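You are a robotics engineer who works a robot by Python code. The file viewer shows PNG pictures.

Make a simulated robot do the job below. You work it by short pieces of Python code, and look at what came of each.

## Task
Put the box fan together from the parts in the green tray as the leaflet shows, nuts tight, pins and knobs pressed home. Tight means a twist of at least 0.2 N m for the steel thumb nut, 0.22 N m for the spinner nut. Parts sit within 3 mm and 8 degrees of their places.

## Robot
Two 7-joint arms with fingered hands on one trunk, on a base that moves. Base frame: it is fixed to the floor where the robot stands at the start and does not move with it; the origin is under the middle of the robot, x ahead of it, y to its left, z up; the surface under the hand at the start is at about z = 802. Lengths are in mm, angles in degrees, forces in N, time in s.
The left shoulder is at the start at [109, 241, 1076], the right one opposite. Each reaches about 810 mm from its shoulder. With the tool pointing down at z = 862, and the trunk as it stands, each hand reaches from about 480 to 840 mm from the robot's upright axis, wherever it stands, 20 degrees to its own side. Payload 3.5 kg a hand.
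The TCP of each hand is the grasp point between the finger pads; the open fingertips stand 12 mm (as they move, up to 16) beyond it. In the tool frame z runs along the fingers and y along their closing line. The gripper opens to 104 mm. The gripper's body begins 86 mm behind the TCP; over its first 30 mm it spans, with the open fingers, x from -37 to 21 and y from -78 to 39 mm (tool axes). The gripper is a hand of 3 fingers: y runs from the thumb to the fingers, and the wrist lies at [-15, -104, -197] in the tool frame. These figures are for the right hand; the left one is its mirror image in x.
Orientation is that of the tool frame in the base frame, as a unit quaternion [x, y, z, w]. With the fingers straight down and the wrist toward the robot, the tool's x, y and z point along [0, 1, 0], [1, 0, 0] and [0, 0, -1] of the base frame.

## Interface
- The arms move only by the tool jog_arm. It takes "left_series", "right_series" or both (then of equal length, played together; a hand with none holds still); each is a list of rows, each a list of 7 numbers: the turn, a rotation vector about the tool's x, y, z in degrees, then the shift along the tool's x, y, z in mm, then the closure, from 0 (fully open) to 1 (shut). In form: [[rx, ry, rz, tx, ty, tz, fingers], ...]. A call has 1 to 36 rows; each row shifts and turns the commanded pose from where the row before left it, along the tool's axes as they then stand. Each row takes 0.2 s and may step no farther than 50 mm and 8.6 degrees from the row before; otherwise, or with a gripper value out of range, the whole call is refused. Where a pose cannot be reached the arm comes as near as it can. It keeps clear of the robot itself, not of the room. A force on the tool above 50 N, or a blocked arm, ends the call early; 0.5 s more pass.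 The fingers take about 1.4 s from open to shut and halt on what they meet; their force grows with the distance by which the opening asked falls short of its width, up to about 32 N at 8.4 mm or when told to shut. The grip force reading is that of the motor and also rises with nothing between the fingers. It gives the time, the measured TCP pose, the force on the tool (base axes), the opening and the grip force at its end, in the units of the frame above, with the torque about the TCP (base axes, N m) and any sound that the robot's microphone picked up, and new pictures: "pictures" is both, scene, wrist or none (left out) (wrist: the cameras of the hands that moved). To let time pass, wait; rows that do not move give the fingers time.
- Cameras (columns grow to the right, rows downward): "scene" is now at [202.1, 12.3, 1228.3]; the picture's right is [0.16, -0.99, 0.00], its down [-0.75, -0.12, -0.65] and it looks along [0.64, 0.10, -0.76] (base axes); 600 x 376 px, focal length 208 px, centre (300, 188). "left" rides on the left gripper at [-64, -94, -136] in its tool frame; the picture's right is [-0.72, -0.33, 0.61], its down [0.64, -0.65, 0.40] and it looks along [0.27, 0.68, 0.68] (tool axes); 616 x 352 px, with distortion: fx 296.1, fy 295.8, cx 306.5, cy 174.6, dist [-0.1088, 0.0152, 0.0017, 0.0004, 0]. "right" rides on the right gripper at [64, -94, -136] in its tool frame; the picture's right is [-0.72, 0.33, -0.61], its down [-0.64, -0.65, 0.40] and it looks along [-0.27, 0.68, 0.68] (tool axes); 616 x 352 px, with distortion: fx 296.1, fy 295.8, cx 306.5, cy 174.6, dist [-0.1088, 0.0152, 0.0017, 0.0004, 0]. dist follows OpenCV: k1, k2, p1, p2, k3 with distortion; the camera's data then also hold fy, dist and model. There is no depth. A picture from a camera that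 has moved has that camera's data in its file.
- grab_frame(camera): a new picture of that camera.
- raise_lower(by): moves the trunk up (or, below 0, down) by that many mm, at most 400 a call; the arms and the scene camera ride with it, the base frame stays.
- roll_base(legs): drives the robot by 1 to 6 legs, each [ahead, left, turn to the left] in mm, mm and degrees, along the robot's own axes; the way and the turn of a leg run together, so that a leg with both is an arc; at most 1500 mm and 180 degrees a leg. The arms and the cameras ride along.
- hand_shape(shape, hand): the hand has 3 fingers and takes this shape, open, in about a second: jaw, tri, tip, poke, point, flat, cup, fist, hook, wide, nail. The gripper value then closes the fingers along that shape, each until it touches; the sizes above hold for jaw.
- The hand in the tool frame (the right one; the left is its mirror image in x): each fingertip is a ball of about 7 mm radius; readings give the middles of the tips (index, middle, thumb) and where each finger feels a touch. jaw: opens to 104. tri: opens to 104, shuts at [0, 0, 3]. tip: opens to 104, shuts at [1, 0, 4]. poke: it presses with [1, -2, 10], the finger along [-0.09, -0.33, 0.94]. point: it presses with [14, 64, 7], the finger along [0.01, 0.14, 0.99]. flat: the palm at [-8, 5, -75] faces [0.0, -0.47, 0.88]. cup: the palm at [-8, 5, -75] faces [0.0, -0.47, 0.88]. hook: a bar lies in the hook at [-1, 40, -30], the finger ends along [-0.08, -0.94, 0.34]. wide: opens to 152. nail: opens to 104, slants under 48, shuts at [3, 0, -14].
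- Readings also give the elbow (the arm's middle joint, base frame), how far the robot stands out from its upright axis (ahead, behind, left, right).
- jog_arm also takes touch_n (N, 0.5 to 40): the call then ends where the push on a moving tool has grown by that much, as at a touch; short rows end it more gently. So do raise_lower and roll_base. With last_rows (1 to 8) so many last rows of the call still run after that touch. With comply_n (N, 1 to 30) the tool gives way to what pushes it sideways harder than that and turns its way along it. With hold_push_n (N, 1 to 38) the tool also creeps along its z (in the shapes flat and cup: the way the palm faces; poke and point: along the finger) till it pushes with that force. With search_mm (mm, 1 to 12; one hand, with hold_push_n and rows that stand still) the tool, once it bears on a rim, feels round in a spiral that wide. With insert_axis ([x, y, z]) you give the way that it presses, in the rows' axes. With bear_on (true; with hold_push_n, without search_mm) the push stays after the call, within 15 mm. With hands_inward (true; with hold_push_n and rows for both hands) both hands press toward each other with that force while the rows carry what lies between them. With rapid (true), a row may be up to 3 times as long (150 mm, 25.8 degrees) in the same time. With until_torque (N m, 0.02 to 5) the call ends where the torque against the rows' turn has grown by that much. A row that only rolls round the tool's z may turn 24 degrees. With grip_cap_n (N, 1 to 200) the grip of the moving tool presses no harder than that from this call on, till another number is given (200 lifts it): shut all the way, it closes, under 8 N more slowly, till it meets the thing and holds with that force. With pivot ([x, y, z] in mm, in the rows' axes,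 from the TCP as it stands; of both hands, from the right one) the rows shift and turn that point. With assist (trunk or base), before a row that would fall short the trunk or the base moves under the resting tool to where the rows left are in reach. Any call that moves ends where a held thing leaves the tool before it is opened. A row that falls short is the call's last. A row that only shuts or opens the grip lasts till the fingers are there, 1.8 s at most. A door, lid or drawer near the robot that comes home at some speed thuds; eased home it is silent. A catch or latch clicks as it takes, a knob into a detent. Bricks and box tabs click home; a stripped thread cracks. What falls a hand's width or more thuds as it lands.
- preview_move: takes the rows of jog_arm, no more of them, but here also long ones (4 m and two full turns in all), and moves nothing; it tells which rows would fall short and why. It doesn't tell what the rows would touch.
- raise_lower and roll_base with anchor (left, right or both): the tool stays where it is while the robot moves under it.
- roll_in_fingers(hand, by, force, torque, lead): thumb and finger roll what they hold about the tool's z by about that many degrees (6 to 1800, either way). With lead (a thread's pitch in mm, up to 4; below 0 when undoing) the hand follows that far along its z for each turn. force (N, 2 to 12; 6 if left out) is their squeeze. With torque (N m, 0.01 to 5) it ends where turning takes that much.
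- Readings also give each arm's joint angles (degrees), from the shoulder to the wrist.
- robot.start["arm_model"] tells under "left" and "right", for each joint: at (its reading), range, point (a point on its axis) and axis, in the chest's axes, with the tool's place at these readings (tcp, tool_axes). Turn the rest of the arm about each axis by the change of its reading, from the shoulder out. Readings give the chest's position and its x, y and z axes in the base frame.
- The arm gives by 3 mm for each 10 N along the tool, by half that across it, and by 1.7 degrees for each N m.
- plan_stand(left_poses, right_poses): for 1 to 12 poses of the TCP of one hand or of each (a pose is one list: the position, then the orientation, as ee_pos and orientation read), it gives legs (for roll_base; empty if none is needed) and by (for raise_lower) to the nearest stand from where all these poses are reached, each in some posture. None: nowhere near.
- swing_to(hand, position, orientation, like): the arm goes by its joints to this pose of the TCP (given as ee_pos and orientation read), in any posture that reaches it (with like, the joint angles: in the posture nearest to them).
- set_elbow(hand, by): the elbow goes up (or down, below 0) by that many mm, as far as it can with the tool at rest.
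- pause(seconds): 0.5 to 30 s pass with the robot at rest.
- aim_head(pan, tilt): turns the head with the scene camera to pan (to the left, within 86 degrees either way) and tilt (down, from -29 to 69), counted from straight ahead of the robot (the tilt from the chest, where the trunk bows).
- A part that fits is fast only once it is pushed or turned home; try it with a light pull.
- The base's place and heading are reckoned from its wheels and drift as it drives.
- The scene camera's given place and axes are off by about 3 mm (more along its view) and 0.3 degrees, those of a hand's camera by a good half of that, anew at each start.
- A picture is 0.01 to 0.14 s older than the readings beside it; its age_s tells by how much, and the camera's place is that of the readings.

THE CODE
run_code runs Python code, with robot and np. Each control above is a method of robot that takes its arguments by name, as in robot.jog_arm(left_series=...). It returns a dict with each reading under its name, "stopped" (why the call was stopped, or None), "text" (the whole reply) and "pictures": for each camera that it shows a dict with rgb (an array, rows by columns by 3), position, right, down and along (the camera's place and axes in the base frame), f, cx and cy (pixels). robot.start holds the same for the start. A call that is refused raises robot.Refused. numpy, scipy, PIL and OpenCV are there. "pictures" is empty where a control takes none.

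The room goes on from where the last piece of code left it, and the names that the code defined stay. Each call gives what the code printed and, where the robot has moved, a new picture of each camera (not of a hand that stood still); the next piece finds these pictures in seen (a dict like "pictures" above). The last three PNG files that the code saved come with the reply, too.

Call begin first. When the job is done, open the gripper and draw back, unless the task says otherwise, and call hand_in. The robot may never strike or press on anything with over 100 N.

Request:
begin()

```text
The code runs in /workdir/runs/start0.
time_s: 0.0
left_ee_pos: [424.1, 317.4, 1066.3]
left_orientation: [0.707, 0.707, 0.0, 0.0]
left_contact_force: [-0.2, -1.1, -0.5]
left_wrist_torque: [-0.01, 0.05, -0.01]
left_grip_width: 103.7
left_grip_force: 0.0
left_shape: jaw
left_fingertips: [[-6.5, 57.3, 3.8], [11.1, 59.3, 3.6], [-0.2, -59.7, 1.5]]
left_joint angles: [87.1, 65.6, -21.4, 130.4, 85.0, -115.2, 51.2]
left_elbow: [243.6, 510.7, 1062.7]
right_ee_pos: [462.3, -97.4, 1240.3]
right_orientation: [0.707, 0.707, 0.0, 0.0]
right_contact_force: [0.1, 1.0, 0.7]
right_wrist_torque: [-0.01, -0.01, 0.01]
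right_grip_width: 103.5
right_grip_force: 0.1
right_shape: jaw
right_fingertips: [[5.8, 57.2, 3.9], [-11.2, 59.0, 3.7], [0.1, -58.9, 1.9]]
right_joint angles: [143.1, 22.5, -65.5, 88.1, 90.8, -115.2, 66.1]
right_elbow: [325.3, -333.2, 1265.1]
trunk travel left (down, up): [-175.0, 579.0]
robot x, y, heading: [-2.3, -0.9, 0.1]
stands out: [538.0, 240.0, 587.0, 405.0]
chest position: [90.5, -0.2, 1081.1]
chest axes: [[0.9685, 0.0, -0.2489], [0.0, 1.0, 0.0], [0.2489, 0.0, 0.9685]]
head pan, tilt: [9.1, 49.4]
at 0 s; pictures: scene, right, left
```

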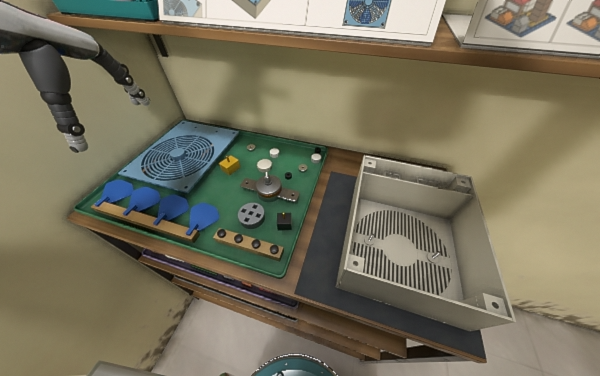

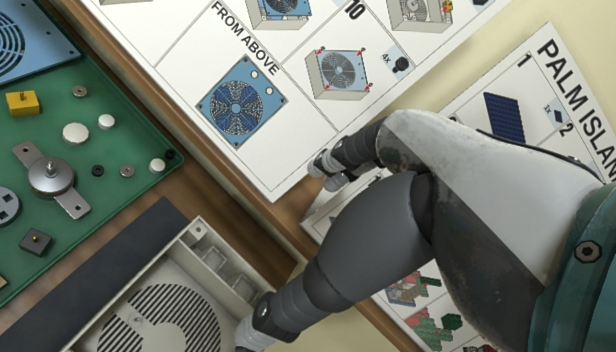

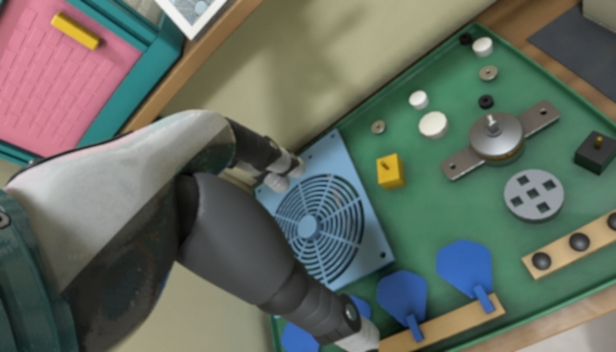

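```python
from PIL import Image
import cv2, time
print(robot.start.keys())
print(robot.start['arm_model'])
def save(p, name, scale=2, crop=None):
    a = p['rgb'] if isinstance(p, dict) else p
    if crop: a = a[crop[1]:crop[3], crop[0]:crop[2]]
    a = cv2.resize(np.ascontiguousarray(a), None, fx=scale, fy=scale, interpolation=cv2.INTER_CUBIC)
    Image.fromarray(a).save(name)
r = robot.aim_head(pan=5, tilt=0)
print(r['text'])
save(r['pictures']['scene'], 'a.png', 3)
```

```text
dict_keys(['stopped', 'text', 'time_s', 'left_ee_pos', 'left_orientation', 'left_contact_force', 'left_wrist_torque', 'left_grip_width', 'left_grip_force', 'left_shape', 'left_fingertips', 'left_joint angles', 'left_elbow', 'right_ee_pos', 'right_orientation', 'right_contact_force', 'right_wrist_torque', 'right_grip_width', 'right_grip_force', 'right_shape', 'right_fingertips', 'right_joint angles', 'right_elbow', 'trunk travel left (down, up)', 'robot x, y, heading', 'stands out', 'chest position', 'chest axes', 'head pan, tilt', 'pictures', 'arm_model'])
{'left': {'at': [87.08, 65.59, -21.42, 130.39, 84.98, -115.17, 51.16], 'range': [[-66.0, 170.0], [-23.0, 147.0], [-147.0, 147.0], [2.0, 144.0], [-164.0, 164.0], [-115.0, 115.0], [-172.0, 172.0]], 'point': [[20.0, 173.5, 0.0], [20.0, 240.5, 0.0], [57.4, 322.9, -1.9], [155.4, 510.8, 19.9], [173.4, 465.1, 99.6], [177.5, 331.7, 233.8], [220.5, 331.7, 199.5]], 'axis': [[0.0, -1.0, 0.0], [0.051, 0.0, 0.9987], [-0.4128, -0.9106, 0.0211], [0.828, -0.3848, -0.4079], [-0.0217, 0.7049, -0.7089], [-0.4857, -0.6272, -0.6089], [-0.7817, -0.0001, 0.6237]], 'slides': [False, False, False, False, False, False, False], 'tcp': [327.8, 316.6, 68.7], 'tool_axes': [[-0.0001, 1.0, 0.0], [0.9685, 0.0001, 0.249], [0.249, 0.0, -0.9685]]}, 'right': {'at': [143.07, 22.48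, -65.5, 88.12, 90.82, -115.16, 66.1], 'range': [[-66.0, 170.0], [-23.0, 147.0], [-147.0, 147.0], [2.0, 144.0], [-164.0, 164.0], [-115.0, 115.0], [-172.0, 172.0]], 'point': [[20.0, -173.5, 0.0], [20.0, -240.5, 0.0], [70.2, -275.1, 66.8], [183.9, -331.7, 237.9], [190.7, -269.7, 307.7], [171.0, -113.0, 412.1], [214.0, -113.0, 377.8]], 'axis': [[0.0, -1.0, 0.0], [0.7994, 0.0, -0.6008], [0.5552, -0.3824, 0.7386], [-0.8227, -0.3831, 0.42], [-0.1041, 0.8278, 0.5513], [0.5706, -0.4043, 0.7148], [0.7816, 0.0, -0.6238]], 'slides': [False, False, False, False, False, False, False], 'tcp': [321.2, -97.9, 247.0], 'tool_axes': [[-0.0006, 1.0, -0.0007], [0.9686, 0.0007, 0.2487], [0.2487, -0.0005, -0.9686]]}}
time_s: 1.6
left_ee_pos: [424.1, 317.4, 1066.3]
left_orientation: [0.707, 0.707, 0.0, 0.0]
left_contact_force: [0.9, -0.3, -0.1]
left_wrist_torque: [-0.01, 0.01, 0.0]
left_grip_width: 103.7
left_grip_force: 0.1
left_shape: jaw
left_fingertips: [[-6.5, 57.3, 3.8], [11.1, 59.3, 3.6], [-0.2, -59.7, 1.5]]
left_joint angles: [87.1, 65.6, -21.4, 130.4, 85.0, -115.2, 51.2]
left_elbow: [243.6, 510.7, 1062.7]
right_ee_pos: [462.3, -97.4, 1240.3]
right_orientation: [0.707, 0.707, 0.0, 0.0]
right_contact_force: [-0.9, -0.4, 0.2]
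right_wrist_torque: [0.0, -0.02, 0.0]
right_grip_width: 103.5
right_grip_force: 0.0
right_shape: jaw
right_fingertips: [[5.8, 57.2, 3.9], [-11.2, 59.0, 3.7], [0.1, -58.9, 1.9]]
right_joint angles: [143.1, 22.5, -65.5, 88.1, 90.8, -115.2, 66.1]
right_elbow: [325.3, -333.2, 1265.1]
trunk travel left (down, up): [-175.0, 579.0]
robot x, y, heading: [-2.3, -0.9, 0.1]
stands out: [538.0, 240.0, 587.0, 405.0]
chest position: [90.5, -0.2, 1081.1]
chest axes: [[0.9685, 0.0, -0.2489], [0.0, 1.0, 0.0], [0.2489, 0.0, 0.9685]]
head pan, tilt: [5.0, 0.0]
at 2 s; pictures: scene, a.png
```

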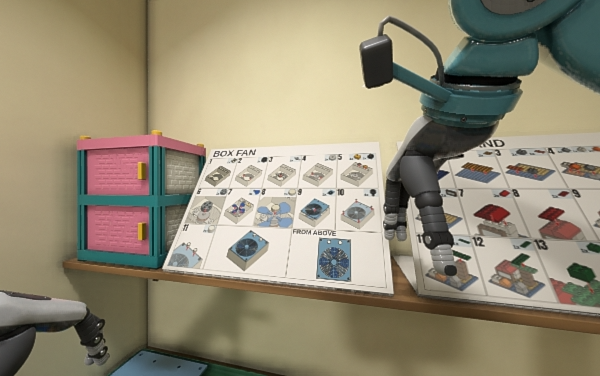

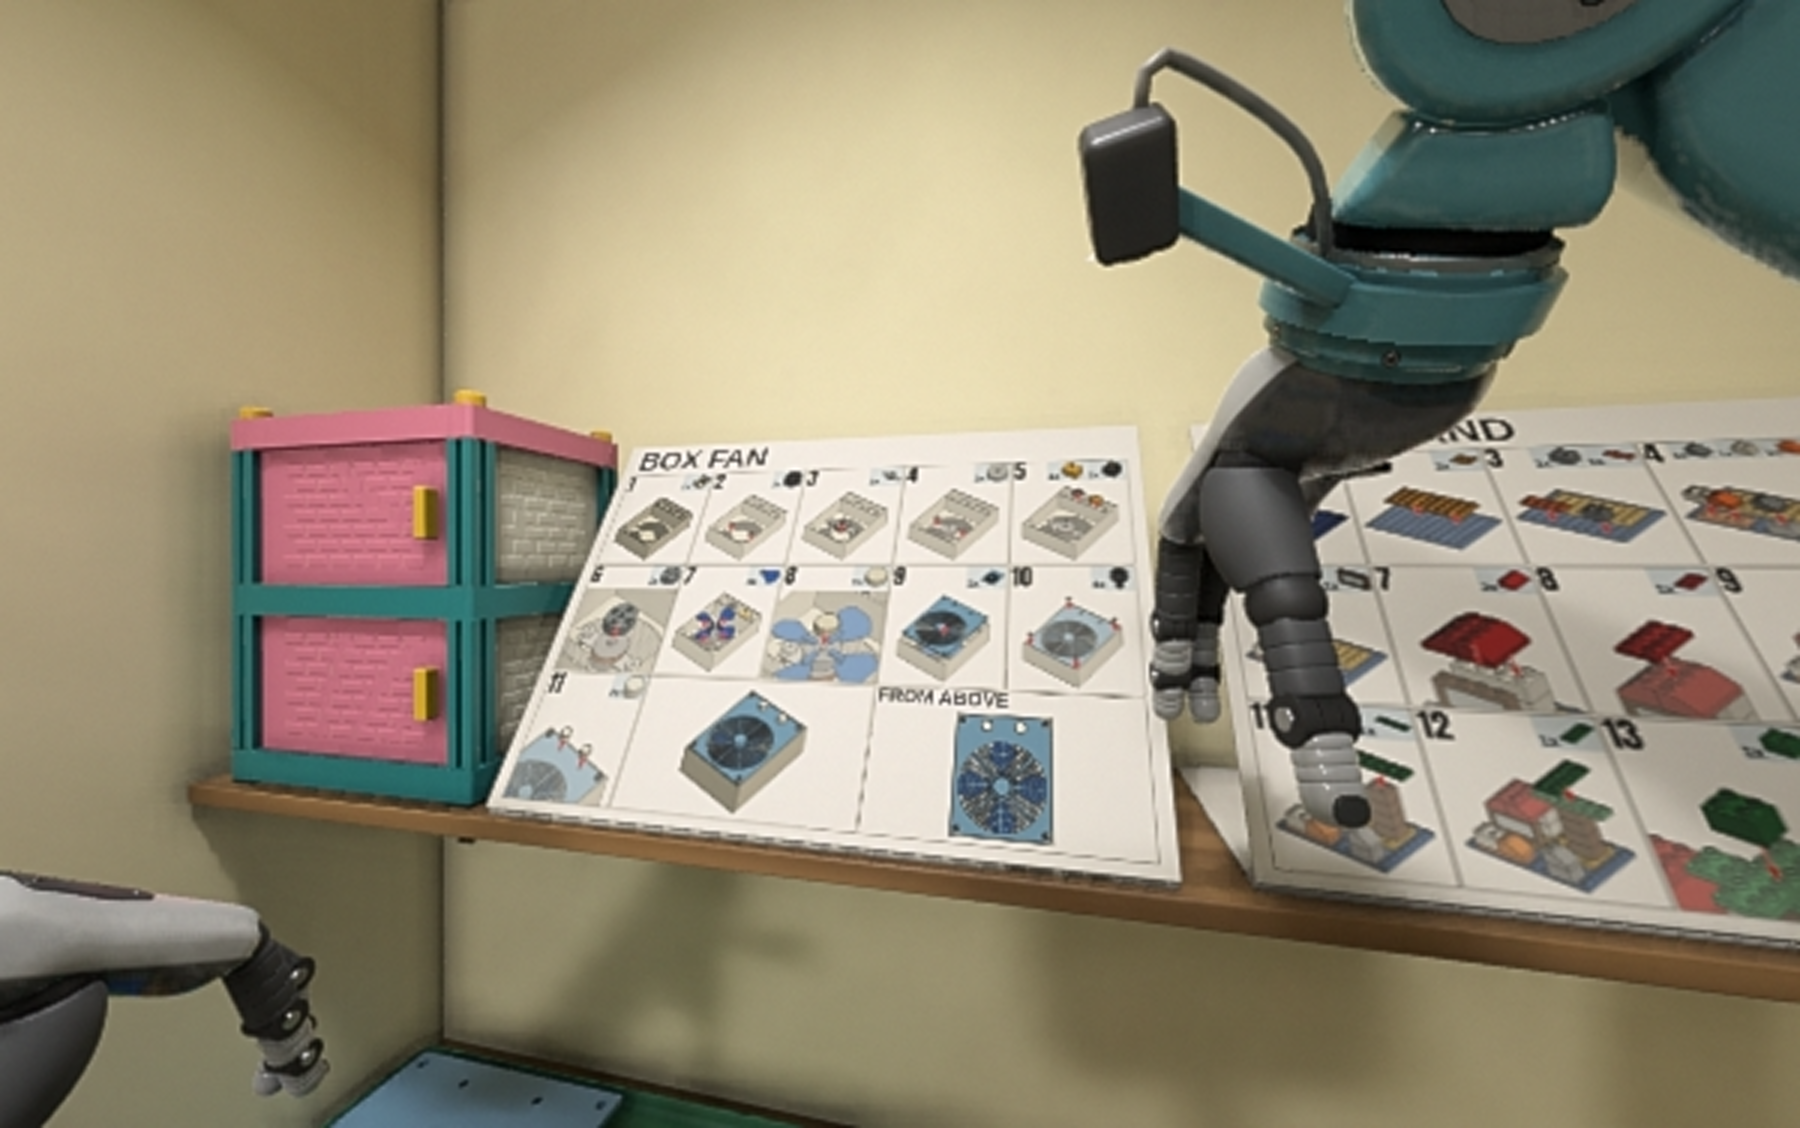

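```python
from scipy.spatial.transform import Rotation as Rot, Slerp
np.set_printoptions(precision=2, suppress=True, linewidth=160)
S0 = robot.start['pictures']
print({k:(v if k!='rgb' else v.shape) for k,v in S0['right'].items()})
print({k:(v if k!='rgb' else v.shape) for k,v in S0['scene'].items()})
def camR(p): return np.array([p['right'],p['down'],p['along']],float).T
def camK(p): return np.array([[p['f'],0,p['cx']],[0,p.get('fy',p['f']),p['cy']],[0,0,1]],float)
def camD(p): return np.array(p.get('dist',[0,0,0,0,0]),float)
def ray(p,u,v):
    x = cv2.undistortPointsIter(np.array([[[u,v]]],float), camK(p), camD(p), None, None,(cv2.TERM_CRITERIA_COUNT|cv2.TERM_CRITERIA_EPS,100,1e-9))[0,0]
    d = camR(p)@np.array([x[0],x[1],1.]); return np.array(p['position'],float), d/np.linalg.norm(d)
def onz(p,u,v,z):
    o,d = ray(p,u,v); return o+d*(z-o[2])/d[2]
def proj(p,X):
    X=np.atleast_2d(np.array(X,float)); c=(X-np.array(p['position']))@camR(p)
    uv,_=cv2.projectPoints(c,np.zeros(3),np.zeros(3),camK(p),camD(p)); return uv[:,0,:]
def tri(obs):
    A=np.zeros((3,3));b=np.zeros(3);rs=[]
    for p,u,v in obs:
        o,d=ray(p,u,v);M=np.eye(3)-np.outer(d,d);A+=M;b+=M@o;rs.append((o,d,M))
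    X=np.linalg.solve(A,b); return X,[round(float(np.linalg.norm(M@(X-o))),1) for o,d,M in rs]
P1=r['pictures']['scene']
print(tri([(P1,393,293),(S0['right'],274,203),(S0['scene'],434,43)]))
print(tri([(P1,164,269),(S0['scene'],160,20),(S0['left'],191,39)]))
print(tri([(P1,333,262),(S0['right'],236,107),(S0['scene'],366,11)]))
for nm,(s,l,rr) in dict(motor=((268,175),(491,119),(50,163)),nut1=((303,168),(488,73),(127,171)),yellow=((228,157),(385,164),(20,98)),spin=((264,163),(433,123),(75,132))).items():
    print(nm,tri([(S0['scene'],*s),(S0['left'],*l),(S0['right'],*rr)]))
save(S0['scene'],'a.png',3)
```

```text
{'position': array([ 369.1,  -33.2, 1375.1]), 'right': array([ 0.33, -0.72,  0.61]), 'down': array([-0.65, -0.64, -0.4 ]), 'along': array([ 0.68, -0.27, -0.68]), 'f': 296.1, 'cx': 306.5, 'cy': 174.6, 'fy': 295.8, 'dist': array([-0.11,  0.02,  0.  ,  0.  ,  0.  ]), 'model': 'radial', 'age_s': 0.088, 'rgb': (352, 616, 3)}
{'position': array([ 202.1,   12.3, 1228.3]), 'right': array([ 0.16, -0.99,  0.  ]), 'down': array([-0.75, -0.12, -0.65]), 'along': array([ 0.64,  0.1 , -0.76]), 'f': 207.6, 'cx': 300.0, 'cy': 188.0, 'age_s': 0.103, 'rgb': (376, 600, 3)}
(array([ 539.2 , -105.99, 1147.23]), [1.5, 0.2, 1.4])
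(array([ 603.27,  315.34, 1144.87]), [1.8, 2.2, 1.0])
(array([ 579.58,  -18.19, 1173.02]), [3.4, 1.1, 2.4])
motor (array([532.02, 144.86, 869.82]), [2.5, 3.1, 2.0])
nut1 (array([629.23,  71.93, 810.78]), [2.2, 1.5, 1.7])
yellow (array([593.4 , 273.57, 851.47]), [5.1, 3.8, 5.1])
spin (array([619.4 , 183.32, 821.08]), [3.6, 3.4, 1.9])
at 2 s; pictures: a.png
```

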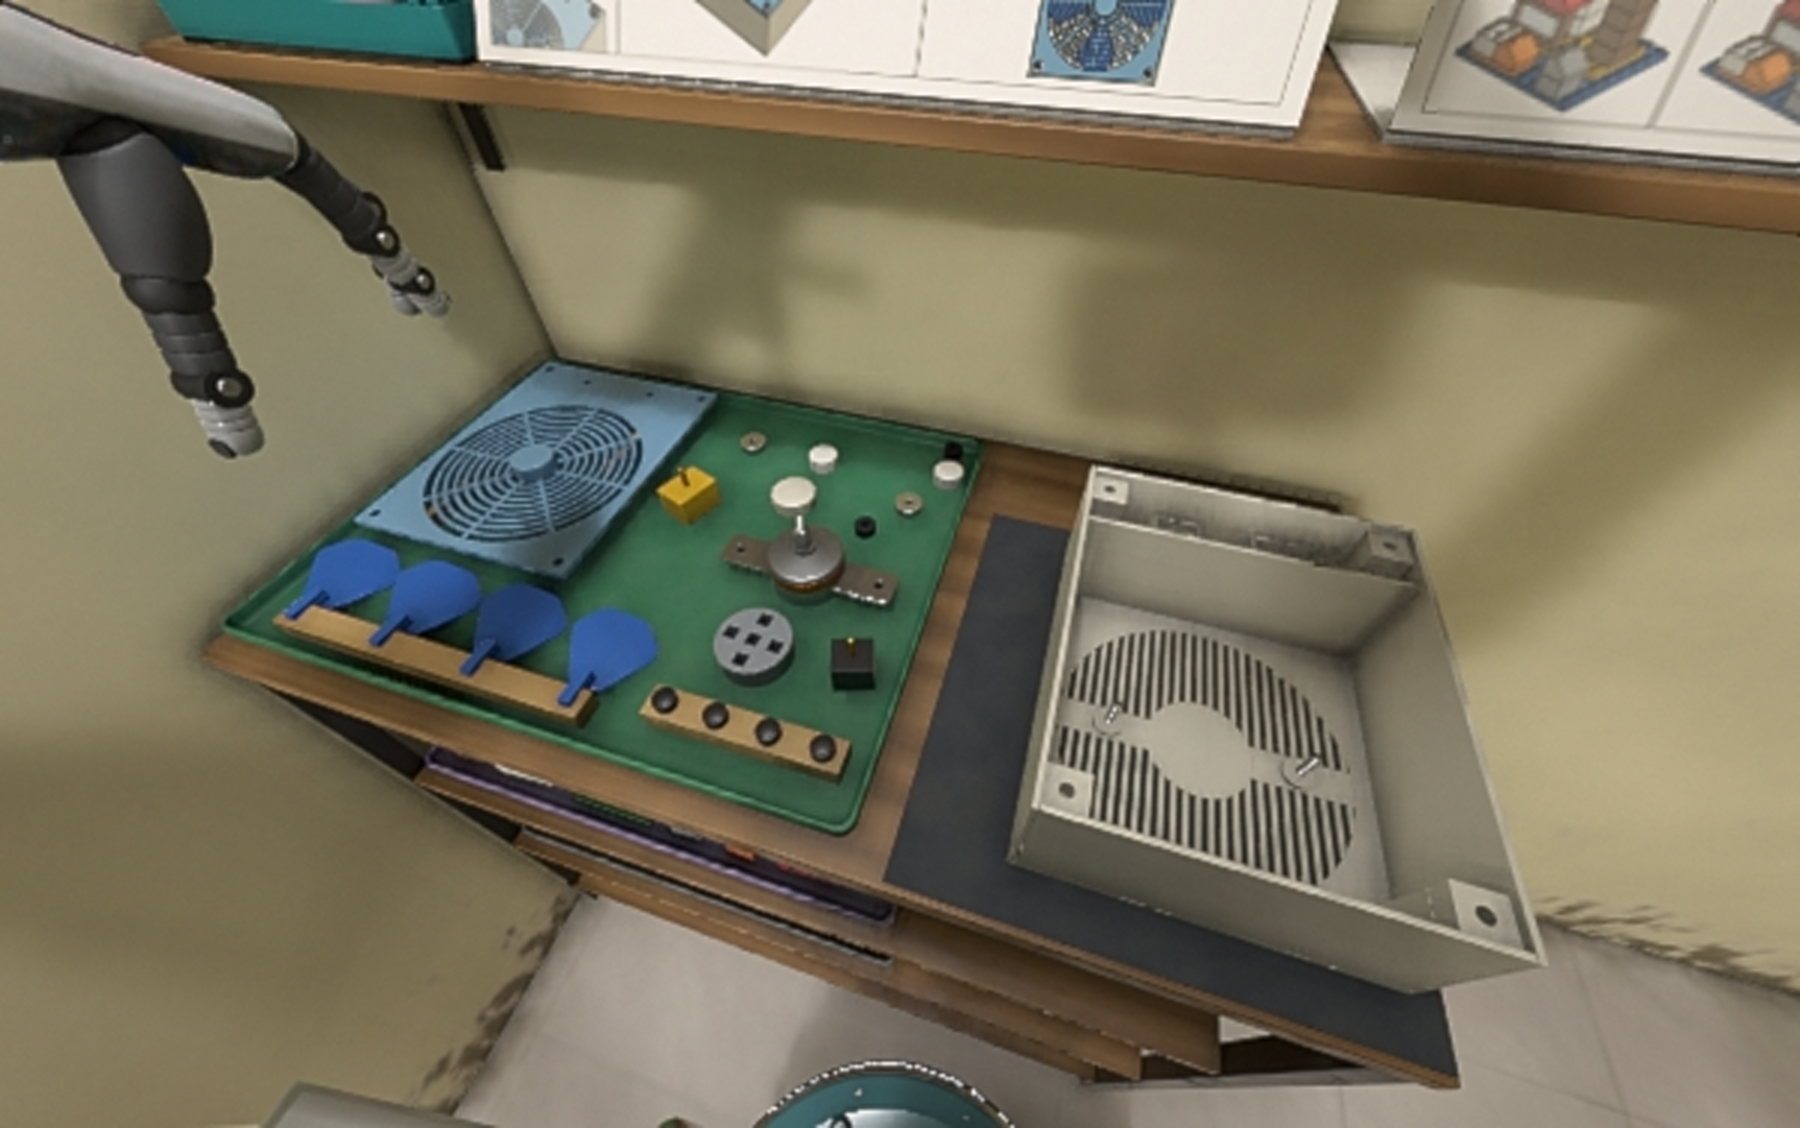

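```python
BR=np.array([539.2,-106,1147]); BL=np.array([603.3,315.3,1145])
ex=(BL-BR); ex[2]=0; ex/=np.linalg.norm(ex); nx=np.array([ex[1],-ex[0],0])
print(ex,nx, np.degrees(np.arctan2(nx[1],nx[0])))
for B,(u,v) in ((BR,(379,142)),(BL,(210,149))):
    o,d=ray(P1,u,v); t=((B-o)@ex)/(d@ex); X=o+t*d; print(X,(X-B)@nx,(X-B)[2])
s=S0['scene']
for nm,uv,z in [('tableFL',(67,217),802),('tableFR',(486,361),802),('matFL',(295,292),802),('matBL',(331,171),802),('trayFR',(283,277),815),('trayBR',(327,146),815),('trayFL',(73,209),815),('wallcorner',(184,120),802),('hFLbot',(336,287),802),('hFRbot',(473,330),802),('tblback',(345,150),802)]:
    X=onz(s,*uv,z); print(nm,X,X@nx,X@ex)
for z in (900,910,920,930,940):
    print(z,[onz(s,*uv,z) for uv in [(344,269),(515,321),(472,176),(364,154)]])
print(tri([(s,364,154),(S0['right'],199,216)]))
print(BR@nx,BL@nx)
```

```text
[0.15 0.99 0.  ] [ 0.99 -0.15  0.  ] -8.651097007608625
[ 706.64 -131.48 1411.01] 169.36569782885542 264.0061783316412
[ 743.35  293.99 1408.73] 141.65675352796433 263.73031577133884
tableFL [383.07 611.44 802.  ] 286.7367816442575 662.106537275914
tableFR [ 254.61 -276.47  802.  ] 293.2994426817799 -235.02695555862135
matFL [305.74  38.49 802.  ] 296.4746300854785 84.0411068229962
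matBL [641.94  -8.62 802.  ] 635.9308889222335 88.04101515097034
trayFR [325.05  65.02 815.  ] 311.57314656329123 113.17186668109308
trayBR [739.3   11.55 815.  ] 729.1540664359025 122.61997307870254
trayFL [399.65 598.86 815.  ] 305.02059909581186 652.1631578390918
wallcorner [827.21 554.58 802.  ] 734.3766871333291 672.6954751331392
hFLbot [326.91 -37.71 802.  ] 328.863219529507 11.894926542835583
hFRbot [ 294.95 -271.56  802.  ] 332.4406485628305 -224.1017198829907
tblback [744.85 -47.05 802.  ] 743.4544958452342 65.5193824159763
900 [array([326.61, -37.32, 900.  ]), array([ 293.32, -265.86,  900.  ]), array([ 574.15, -310.03,  900.  ]), array([612.06, -79.18, 900.  ])]
910 [array([322.82, -35.81, 910.  ]), array([ 290.54, -257.39,  910.  ]), array([ 562.82, -300.21,  910.  ]), array([599.57, -76.39, 910.  ])]
920 [array([319.02, -34.29, 920.  ]), array([ 287.77, -248.91,  920.  ]), array([ 551.49, -290.39,  920.  ]), array([587.09, -73.61, 920.  ])]
930 [array([315.23, -32.78, 930.  ]), array([ 284.99, -240.44,  930.  ]), array([ 540.16, -280.57,  930.  ]), array([574.6 , -70.82, 930.  ])]
940 [array([311.44, -31.27, 940.  ]), array([ 282.21, -231.97,  940.  ]), array([ 528.82, -270.76,  940.  ]), array([562.11, -68.03, 940.  ])]
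(array([596.36, -77.12, 912.29]), [1.4, 1.4])
549.0095315984536 549.0095315984536
at 2 s; pictures: none, as the robot has not moved
```

```python
ST={'r':r}
GRIP={'left':0.0,'right':0.0}
def upd(r): ST['r']=r; return r
def pose(h):
    r=ST['r']; return np.array(r[h+'_ee_pos'],float), Rot.from_quat(r[h+'_orientation']).as_matrix()
RD=np.array([[0,1,0],[1,0,0],[0,0,-1]],float).T
def Rz(a): return Rot.from_euler('z',a,degrees=True).as_matrix()
def Rax(ax,a): ax=np.array(ax,float); return Rot.from_rotvec(ax/np.linalg.norm(ax)*np.radians(a)).as_matrix()
def Rdown(yaw=0,pitch=0,roll=0):
    # yaw about base z; pitch>0: fingers point ahead (wrist goes back/down); roll about tool y
    return Rz(yaw)@RD@Rax([1,0,0],-pitch)@Rax([0,1,0],roll)
def mkrows(p0,R0,p1,R1,g,step=30,rstep=7,n=None):
    rv=Rot.from_matrix(R0.T@R1).as_rotvec(); ang=np.degrees(np.linalg.norm(rv)); d=np.linalg.norm(p1-p0)
    if n is None: n=max(1,int(np.ceil(d/step)),int(np.ceil(ang/rstep)))
    rows=[];R=R0.copy()
    for i in range(n):
        t=R.T@(p1-p0)/n; rows.append([*np.degrees(rv/n),*t,g]); R=R@Rot.from_rotvec(rv/n).as_matrix()
    return [[float(x) for x in row] for row in rows]
def brief(h,r=None):
    r=r or ST['r']; p,R=np.array(r[h+'_ee_pos']),Rot.from_quat(r[h+'_orientation']).as_matrix()
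    print(h,'t',r['time_s'],'pos',p,'z',R[:,2],'y',R[:,1],'F',r[h+'_contact_force'],'T',r[h+'_wrist_torque'],'w',r[h+'_grip_width'],'gf',r[h+'_grip_force'],'stop',r['stopped'])
    extra=[l for l in r['text'].split('\n') if not any(l.startswith(k) for k in ('time_s','left_ee','left_ori','left_cont','left_wrist','left_grip','left_shape','left_fingertips','left_joint','left_elbow','right_ee','right_ori','right_cont','right_wrist','right_grip','right_shape','right_fingertips','right_joint','right_elbow','trunk travel','robot x','stands out','chest ','head pan'))]
    if extra: print('   ',' | '.join(extra))
def jog(h,rows,quiet=False,**kw):
    r=upd(robot.jog_arm(**{h+'_series':rows},**kw)); GRIP[h]=rows[-1][6]
    if not quiet: brief(h)
    return r
def goto(h,p=None,R=None,g=None,step=30,rstep=7,quiet=False,n=None,**kw):
    p0,R0=pose(h); p=p0 if p is None else np.array(p,float); R=R0 if R is None else R; g=GRIP[h] if g is None else g
    rows=mkrows(p0,R0,p,R,g,step,rstep,n)
    for i in range(0,len(rows),36):
        r=jog(h,rows[i:i+36],quiet=True,**kw)
        if r['stopped']: break
    if not quiet: brief(h)
    return r
def prev(h,wps,g=0):
    p0,R0=pose(h); rows=[]
    for p,R in wps:
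        rows+=mkrows(p0,R0,np.array(p,float),R,g,60,12); p0,R0=np.array(p,float),R
    r=robot.preview_move(**{h+'_series':rows}); print(r['text']); return r
CAM={'right':(np.array([64,-94,-136.]),np.array([[-0.72,0.33,-0.61],[-0.64,-0.65,0.40],[-0.27,0.68,0.68]]).T),
     'left':(np.array([-64,-94,-136.]),np.array([[-0.72,-0.33,0.61],[0.64,-0.65,0.40],[0.27,0.68,0.68]]).T)}
LN=-nx*np.cos(np.radians(30.4))+np.array([0,0,np.sin(np.radians(30.4))]); LU=nx*np.sin(np.radians(30.4))+np.array([0,0,np.cos(np.radians(30.4))])
def leafpt(a,b): return BL-ex*a+LU*b   # a from the left edge, b up from the bottom
for yaw,pit in ((-9,0),(-20,0),(-30,0),(-20,10),(0,0)):
    R=Rdown(yaw,pit); c,Rc=CAM['right']; v=Rc.T@R.T@(-LN); print(yaw,pit,R[:,2],306+296*v[0]/v[2],175+296*v[1]/v[2], 'tcp depth',-(R@c)@(-LN))
```

```text
-9 0 [ 0.  0. -1.] 297.13195101401766 59.81804960633568 tcp depth 149.5592296115548
-20 0 [ 0.  0. -1.] 254.5423128610126 20.48377568525592 tcp depth 137.44900066161267
-30 0 [ 0.  0. -1.] 206.91843471859573 -16.325183837845515 tcp depth 124.23781581961393
-20 10 [ 0.16 -0.06 -0.98] 217.16467341523463 64.83658674018986 tcp depth 146.9068364050029
0 0 [ 0.  0. -1.] 326.40926115137 92.02764962281441 tcp depth 157.2775957096945
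at 2 s; pictures: none, as the robot has not moved
```

```python
def leafpose(h,a,b,dist,yaw,pit):
    R=Rdown(yaw,pit); c,Rc=CAM[h]; cam=leafpt(a,b)+LN*dist; p=cam-R@c
    pts=np.array([[x,y,z] for x in(-28,28) for y,z in((15,12),(-15,12),(50,-30),(45,-90))])
    cl=((p+pts@R.T)-BL)@LN
    return p,R,cl.min()
for a in (340,215,90):
    p,R,cl=leafpose('right',a,215,200,-20,18); print(p,cl); prev('right',[(p,R)])
```

```text
[ 590.79 -116.34 1331.35] 25.587713527472324
every row is in reach
right fingertips at the last pose, as now bent (base frame): [[645.0, -130.0, 1347.0], [641.0, -147.0, 1346.0], [539.0, -98.0, 1311.0]]
[ 609.59    7.24 1331.35] 25.587713527472353
right hand would fall short: row 4 (row 4: joint 2 at its end (1 is at the shoulder); short by 30.0 mm and 3.0 degrees; the last pose is in reach with the trunk moved by 200.0 mm; with assist the robot looks for a place from which the rows are in reach)
right fingertips at the last pose, as now bent (base frame): [[664.0, -7.0, 1346.0], [660.0, -23.0, 1346.0], [557.0, 26.0, 1311.0]]
[ 628.39  130.82 1331.35] 25.587713527472395
right hand would fall short: row 4, 5 (row 4: joint 2 at its end (1 is at the shoulder); short by 59.0 mm and 5.0 degrees; no clear posture reaches the last pose from here; it does with the base 71.0 mm ahead and 71.0 to the left and the trunk moved by 300.0; with assist the robot looks for a place from which the rows are in reach)
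right fingertips at the last pose, as now bent (base frame): [[683.0, 117.0, 1346.0], [678.0, 101.0, 1346.0], [576.0, 149.0, 1311.0]]
at 2 s; pictures: scene
```

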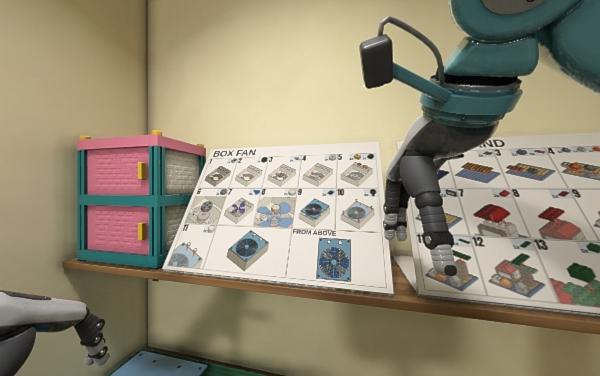

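```python
r=upd(robot.raise_lower(by=230)); print(r['text'])
jog('right',[[0,0,0,0,0,0,0.97]])
for a in (340,215,90):
    p,R,cl=leafpose('right',a,215,215,-20,18); print(p,cl); prev('right',[(p,R)])
```

```text
time_s: 4.9
left_ee_pos: [424.5, 318.0, 1295.4]
left_orientation: [0.707, 0.707, 0.001, 0.002]
left_contact_force: [0.5, 1.0, -0.2]
left_wrist_torque: [-0.03, 0.01, 0.03]
left_grip_width: 103.7
left_grip_force: 0.0
left_shape: jaw
left_fingertips: [[-6.5, 57.3, 3.8], [11.1, 59.3, 3.6], [-0.2, -59.7, 1.5]]
left_joint angles: [78.2, 58.1, -28.6, 118.8, 73.2, -112.7, 43.1]
left_elbow: [213.9, 490.1, 1284.4]
right_ee_pos: [462.7, -97.5, 1469.8]
right_orientation: [0.708, 0.706, -0.002, -0.002]
right_contact_force: [0.6, 0.7, 0.6]
right_wrist_torque: [0.01, 0.02, 0.01]
right_grip_width: 103.5
right_grip_force: 0.1
right_shape: jaw
right_fingertips: [[5.8, 57.2, 3.9], [-11.2, 59.0, 3.7], [0.1, -58.9, 1.9]]
right_joint angles: [124.8, 16.3, -60.4, 74.4, 76.4, -115.3, 53.7]
right_elbow: [286.6, -302.9, 1472.0]
trunk travel left (down, up): [-405.0, 349.0]
robot x, y, heading: [-2.2, -0.9, 0.1]
stands out: [539.0, 240.0, 567.0, 378.0]
chest position: [22.0, 0.8, 1308.1]
chest axes: [[0.9981, 0.0, -0.0608], [0.0, 1.0, -0.0001], [0.0608, 0.0001, 0.9981]]
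head pan, tilt: [5.0, 0.0]
right t 9.0 pos [ 462.   -98.  1470.8] z [-0. -0. -1.] y [ 1. -0. -0.] F [-0.4, 0.6, -0.3] T [-0.01, -0.02, 0.03] w 4.6 gf 0.1 stop None
    left_mean force: [-0.08, 0.09, 0.02] | right_mean force: [0.01, -0.12, 0.03] | right joints allow a turn about the tool's z of: [70.0, -90.0]
[ 578.   -114.39 1338.94] 40.58771352747221
every row is in reach
right fingertips at the last pose, as now bent (base frame): [[589.0, -111.0, 1338.0], [584.0, -127.0, 1338.0], [571.0, -111.0, 1334.0]]
[ 596.8     9.18 1338.94] 40.587713527472246
every row is in reach
right fingertips at the last pose, as now bent (base frame): [[607.0, 13.0, 1338.0], [602.0, -3.0, 1338.0], [590.0, 13.0, 1334.0]]
[ 615.6   132.76 1338.94] 40.587713527472275
right hand would fall short: row 5, 6 (row 5: joint 2 at its end (1 is at the shoulder); short by 9.0 mm and 1.0 degrees; no clear posture reaches the last pose from here; it does with the base 71.0 mm ahead and 71.0 to the left; it does with the tool turned by [27.0, -10.0, 9.0] degrees about the base axes; with assist the robot looks for a place from which the rows are in reach)
right fingertips at the last pose, as now bent (base frame): [[626.0, 136.0, 1338.0], [620.0, 120.0, 1338.0], [608.0, 136.0, 1335.0]]
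at 9 s; pictures: scene, right, left
```

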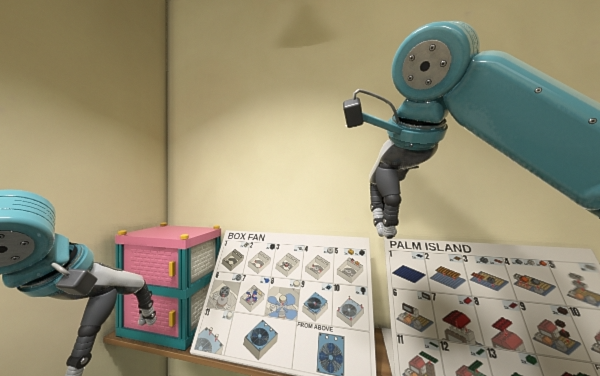

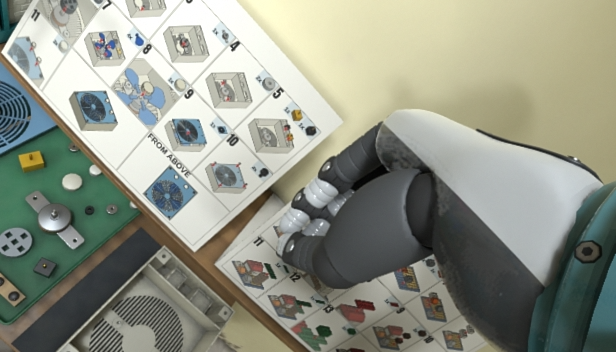

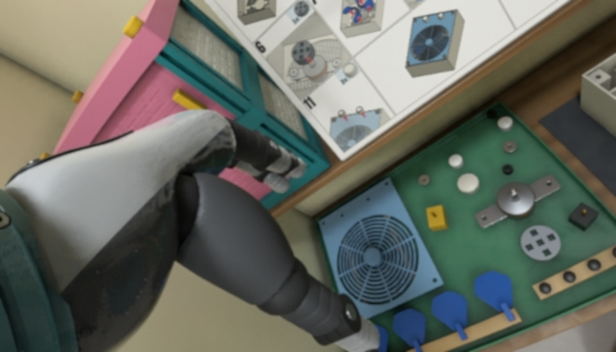

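```python
print(tri([(seen['right'],343,122),(seen['scene'],369,237),(P1,379,142)]))
print(tri([(seen['scene'],225,231),(P1,210,149)]))
def rect(p,a0,a1,b0,b1,s=4):
    A,B=np.meshgrid(np.arange(a0,a1,1/s),np.arange(b1,b0,-1/s))
    X=BL-ex*A[...,None]+LU*B[...,None]
    uv=proj(p,X.reshape(-1,3)).reshape(*A.shape,2).astype(np.float32)
    return cv2.remap(p['rgb'],uv[...,0],uv[...,1],cv2.INTER_CUBIC)
LP=[]
p,R,cl=leafpose('right',320,215,215,-20,18)
r=goto('right',p,R,pictures='wrist',touch_n=8); LP.append(r['pictures']['right'])
save(rect(LP[-1],150,430,100,310,5),'a.png',1)
```

```text
(array([ 686.18, -124.96, 1407.33]), [1.2, 1.6, 1.0])
(array([ 735.07,  289.45, 1407.11]), [0.1, 0.1])
right t 16.5 pos [ 581.2  -93.6 1338.3] z [ 0.29 -0.1  -0.95] y [ 0.89 -0.32  0.31] F [0.4, 0.3, -0.2] T [0.01, -0.01, -0.01] w 2.8 gf 0.1 stop None
    right joints allow a turn about the tool's z of: [70.0, -120.0]
at 16 s; pictures: scene, right, a.png
```

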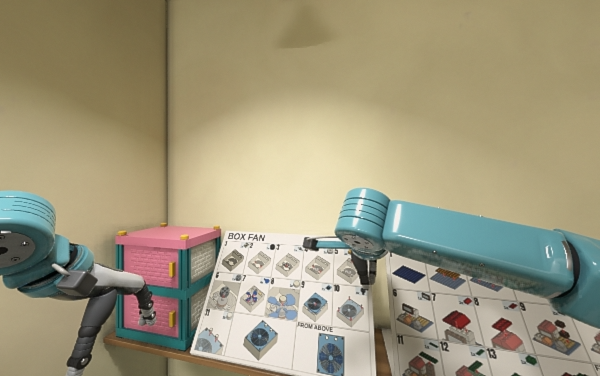

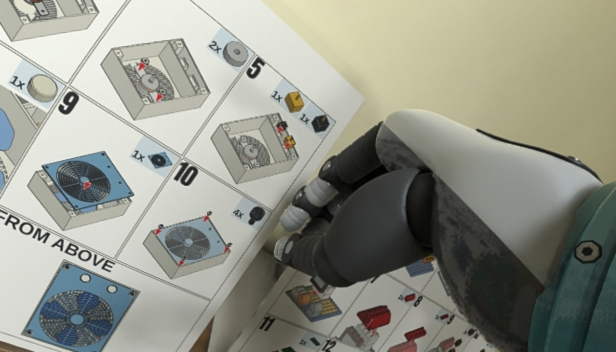

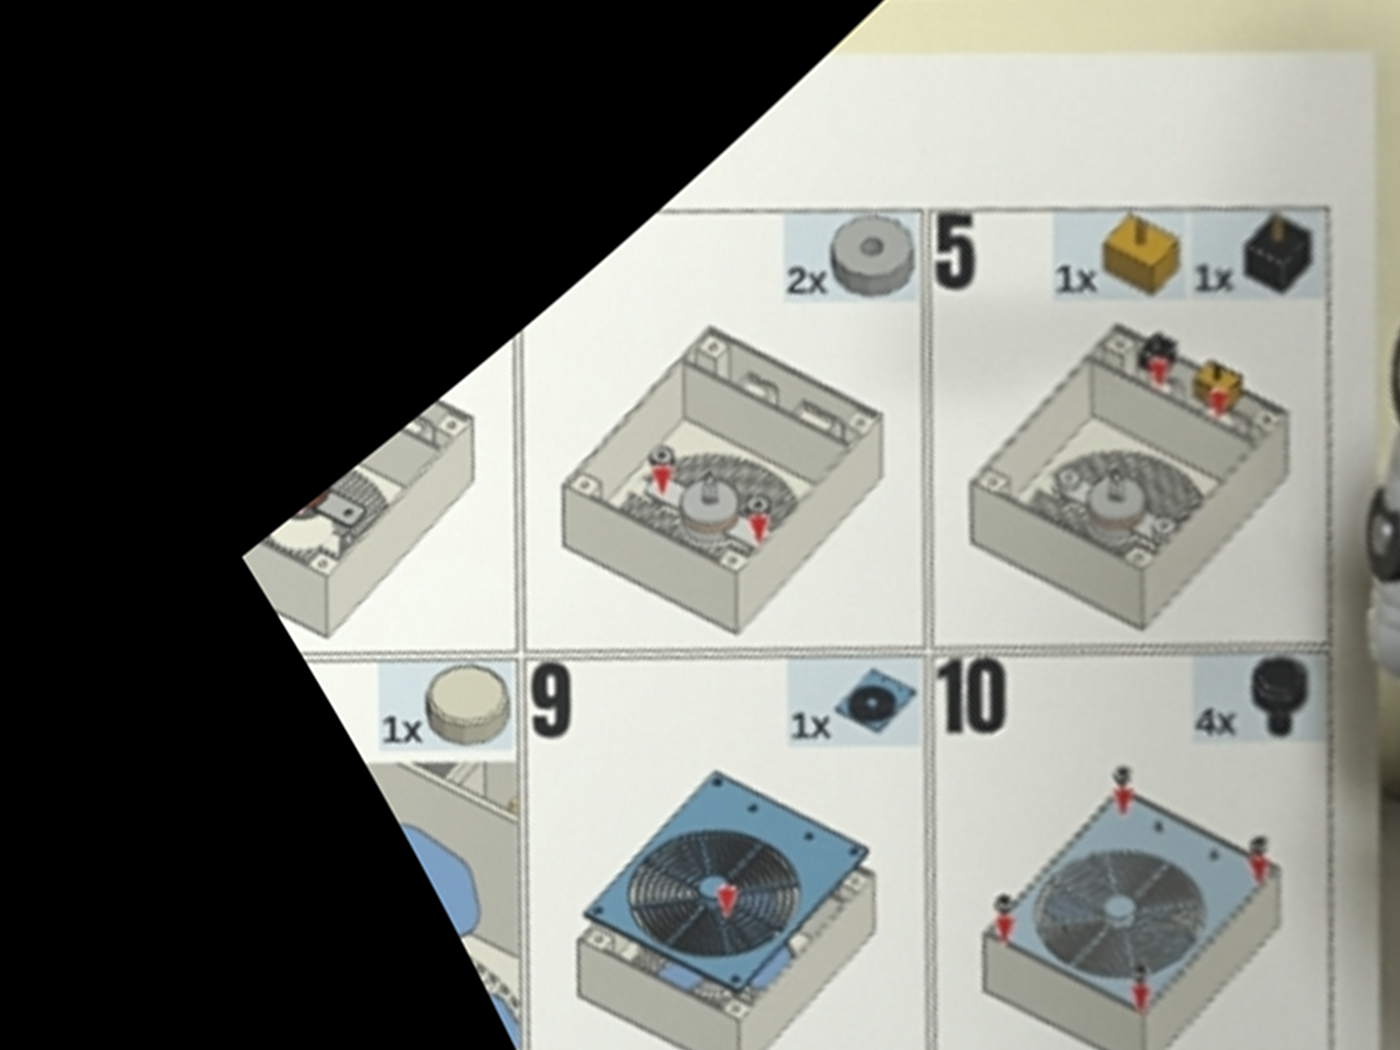

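```python
save(rect(LP[-1],200,430,0,120,6),'c.png',1)
p,R,cl=leafpose('right',200,225,208,-20,18)
r=goto('right',p,R,pictures='wrist',touch_n=8); LP.append(r['pictures']['right'])
save(rect(LP[-1],90,290,90,290,6),'a.png',1)
p,R,cl=leafpose('right',110,215,212,-14,22); print(cl); prev('right',[(p,R)])
```

```text
right t 21.7 pos [ 609.6   22.  1345. ] z [ 0.29 -0.1  -0.95] y [ 0.89 -0.32  0.31] F [0.3, 0.3, 0.1] T [0.01, 0.01, -0.03] w 2.8 gf 0.1 stop None
    right joints allow a turn about the tool's z of: [20.0, -90.0]
31.717653782095447
right hand would fall short: row 2 (row 2: joint 2 at its end (1 is at the shoulder); short by 47.0 mm and 3.0 degrees; no clear posture reaches the last pose from here; it does with the base 100.0 mm ahead and 0.0 to the left; it does with the tool turned by [27.0, -7.0, 11.0] degrees about the base axes; with assist the robot looks for a place from which the rows are in reach)
right fingertips at the last pose, as now bent (base frame): [[644.0, 125.0, 1346.0], [640.0, 109.0, 1346.0], [625.0, 124.0, 1339.0]]
at 22 s; pictures: scene, right, c.png, a.png
```

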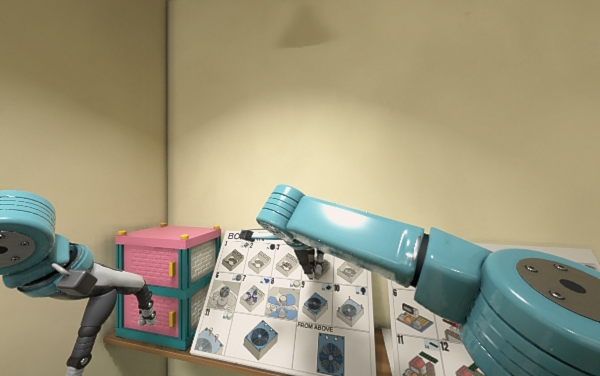

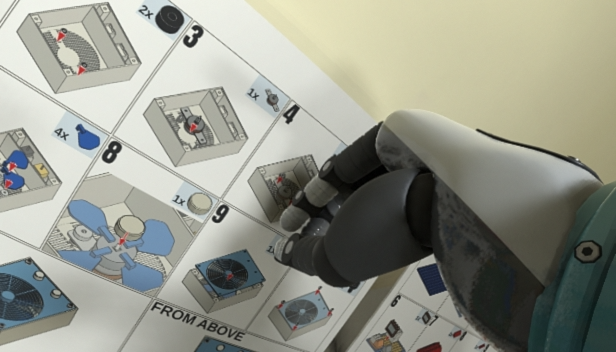

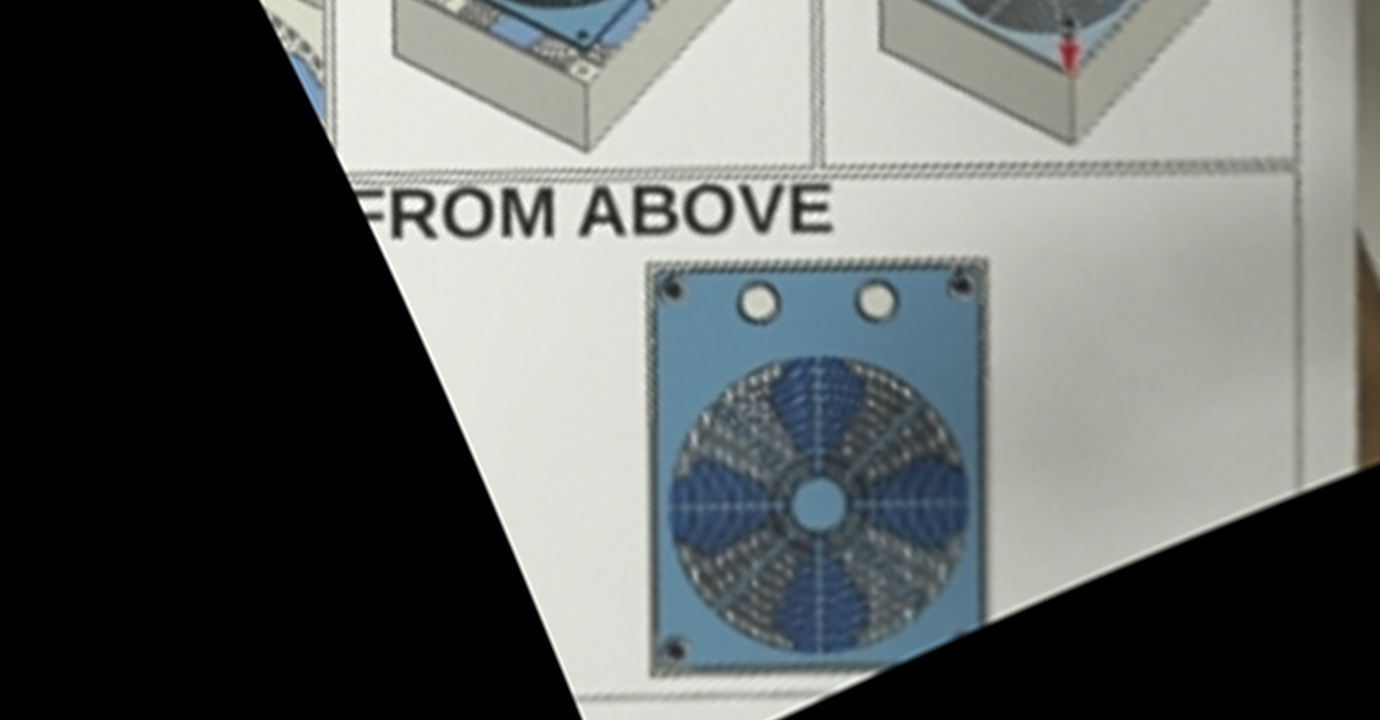

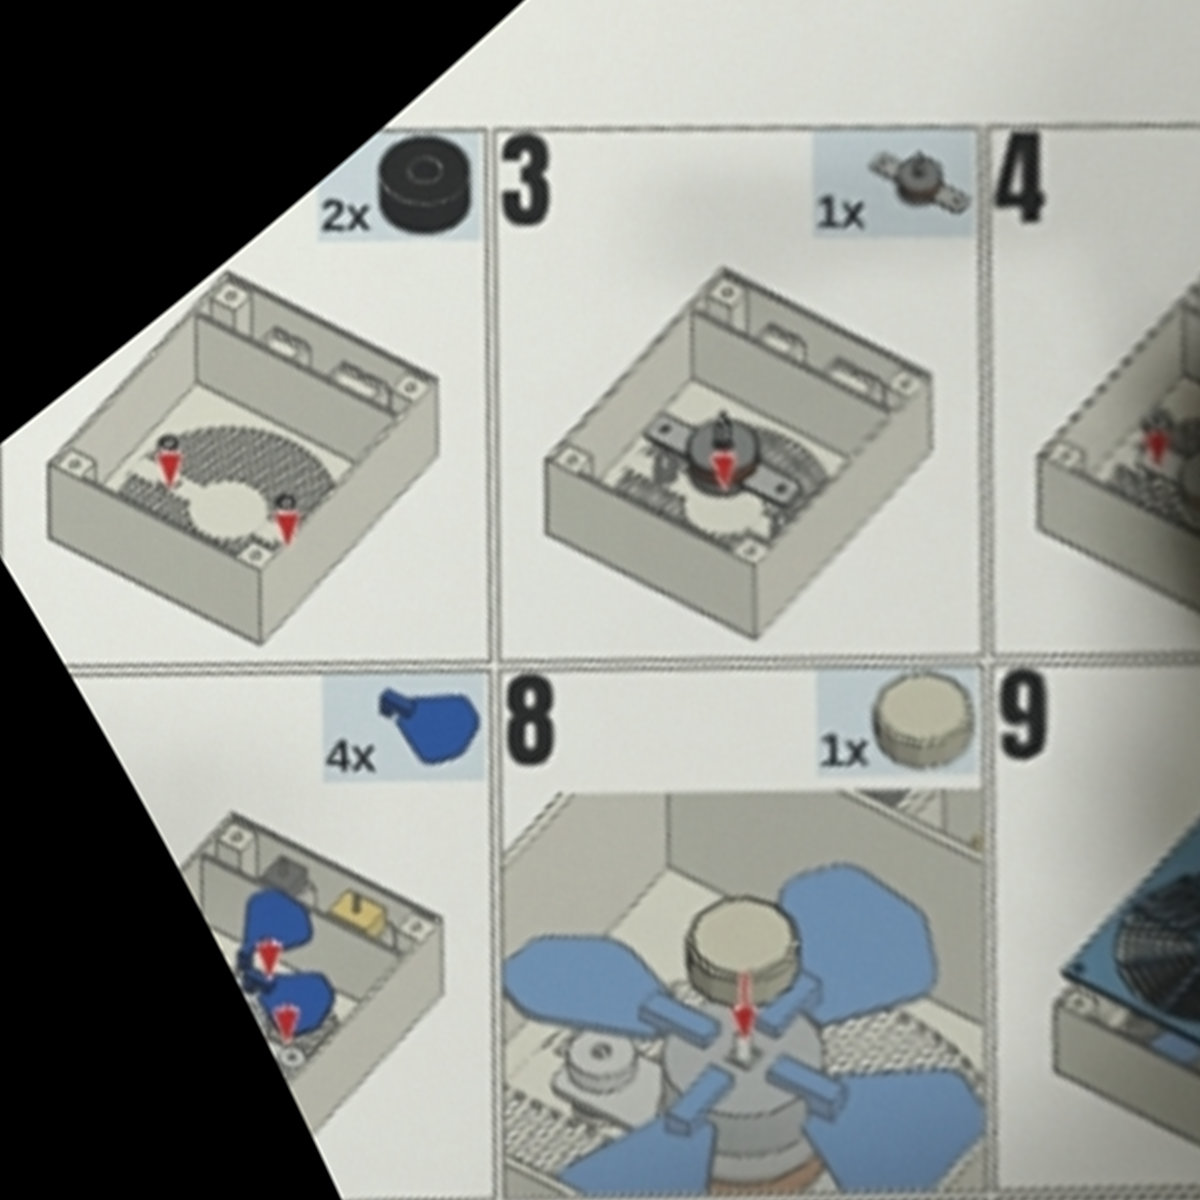

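```python
def cl_leaf(p,R):
    pts=np.array([[x,y,z] for x in(-28,28) for y,z in((15,12),(-15,12),(50,-30),(45,-90))]); return (((p+pts@R.T)-BL)@LN).min()
R=Rdown(15,18); p=np.array([585,75,1315.]); print(cl_leaf(p,R))
c,Rc=CAM['right']; cam=p+R@c
for a,b in((45,220),(45,140),(45,50),(125,140)):
    v=Rc.T@R.T@(leafpt(a,b)-cam); print(a,b,306+296*v[0]/v[2],175+296*v[1]/v[2],np.linalg.norm(v))
prev('right',[(p,R)])
```

```text
43.135785172872836
45 220 224.32221302245102 10.174791894428978 314.59501237525825
45 140 150.569613294725 60.83189524223057 311.70804459070376
45 50 63.41568954817896 120.69372165504869 332.18571048702074
125 140 202.76027688794022 130.6671567237207 271.09742989768057
every row is in reach
right fingertips at the last pose, as now bent (base frame): [[594.0, 83.0, 1313.0], [598.0, 67.0, 1313.0], [578.0, 73.0, 1308.0]]
at 22 s; pictures: scene
```

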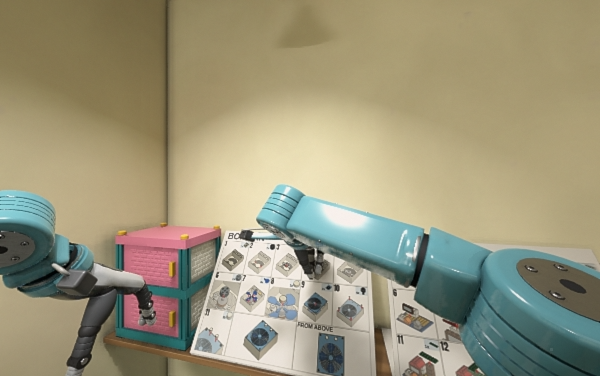

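```python
R=Rdown(20,22); p=np.array([598,105,1312.]); print(cl_leaf(p,R)); prev('right',[(p,R)])
r=goto('right',p,R,pictures='wrist',touch_n=8); LP.append(r['pictures']['right'])
save(rect(LP[-1],0,190,90,290,6),'a.png',1)
save(rect(LP[-1],0,240,0,110,6),'b.png',1)
```

```text
33.447699637912706
every row is in reach
right fingertips at the last pose, as now bent (base frame): [[606.0, 114.0, 1311.0], [612.0, 98.0, 1311.0], [591.0, 102.0, 1305.0]]
right t 25.8 pos [ 599.   105.7 1310.6] z [ 0.35  0.12 -0.93] y [0.87 0.31 0.38] F [0.4, 0.1, 0.3] T [0.02, 0.03, 0.02] w 2.8 gf 0.1 stop None
    right joints allow a turn about the tool's z of: [50.0, -70.0]
at 26 s; pictures: scene, right, a.png, b.png
```

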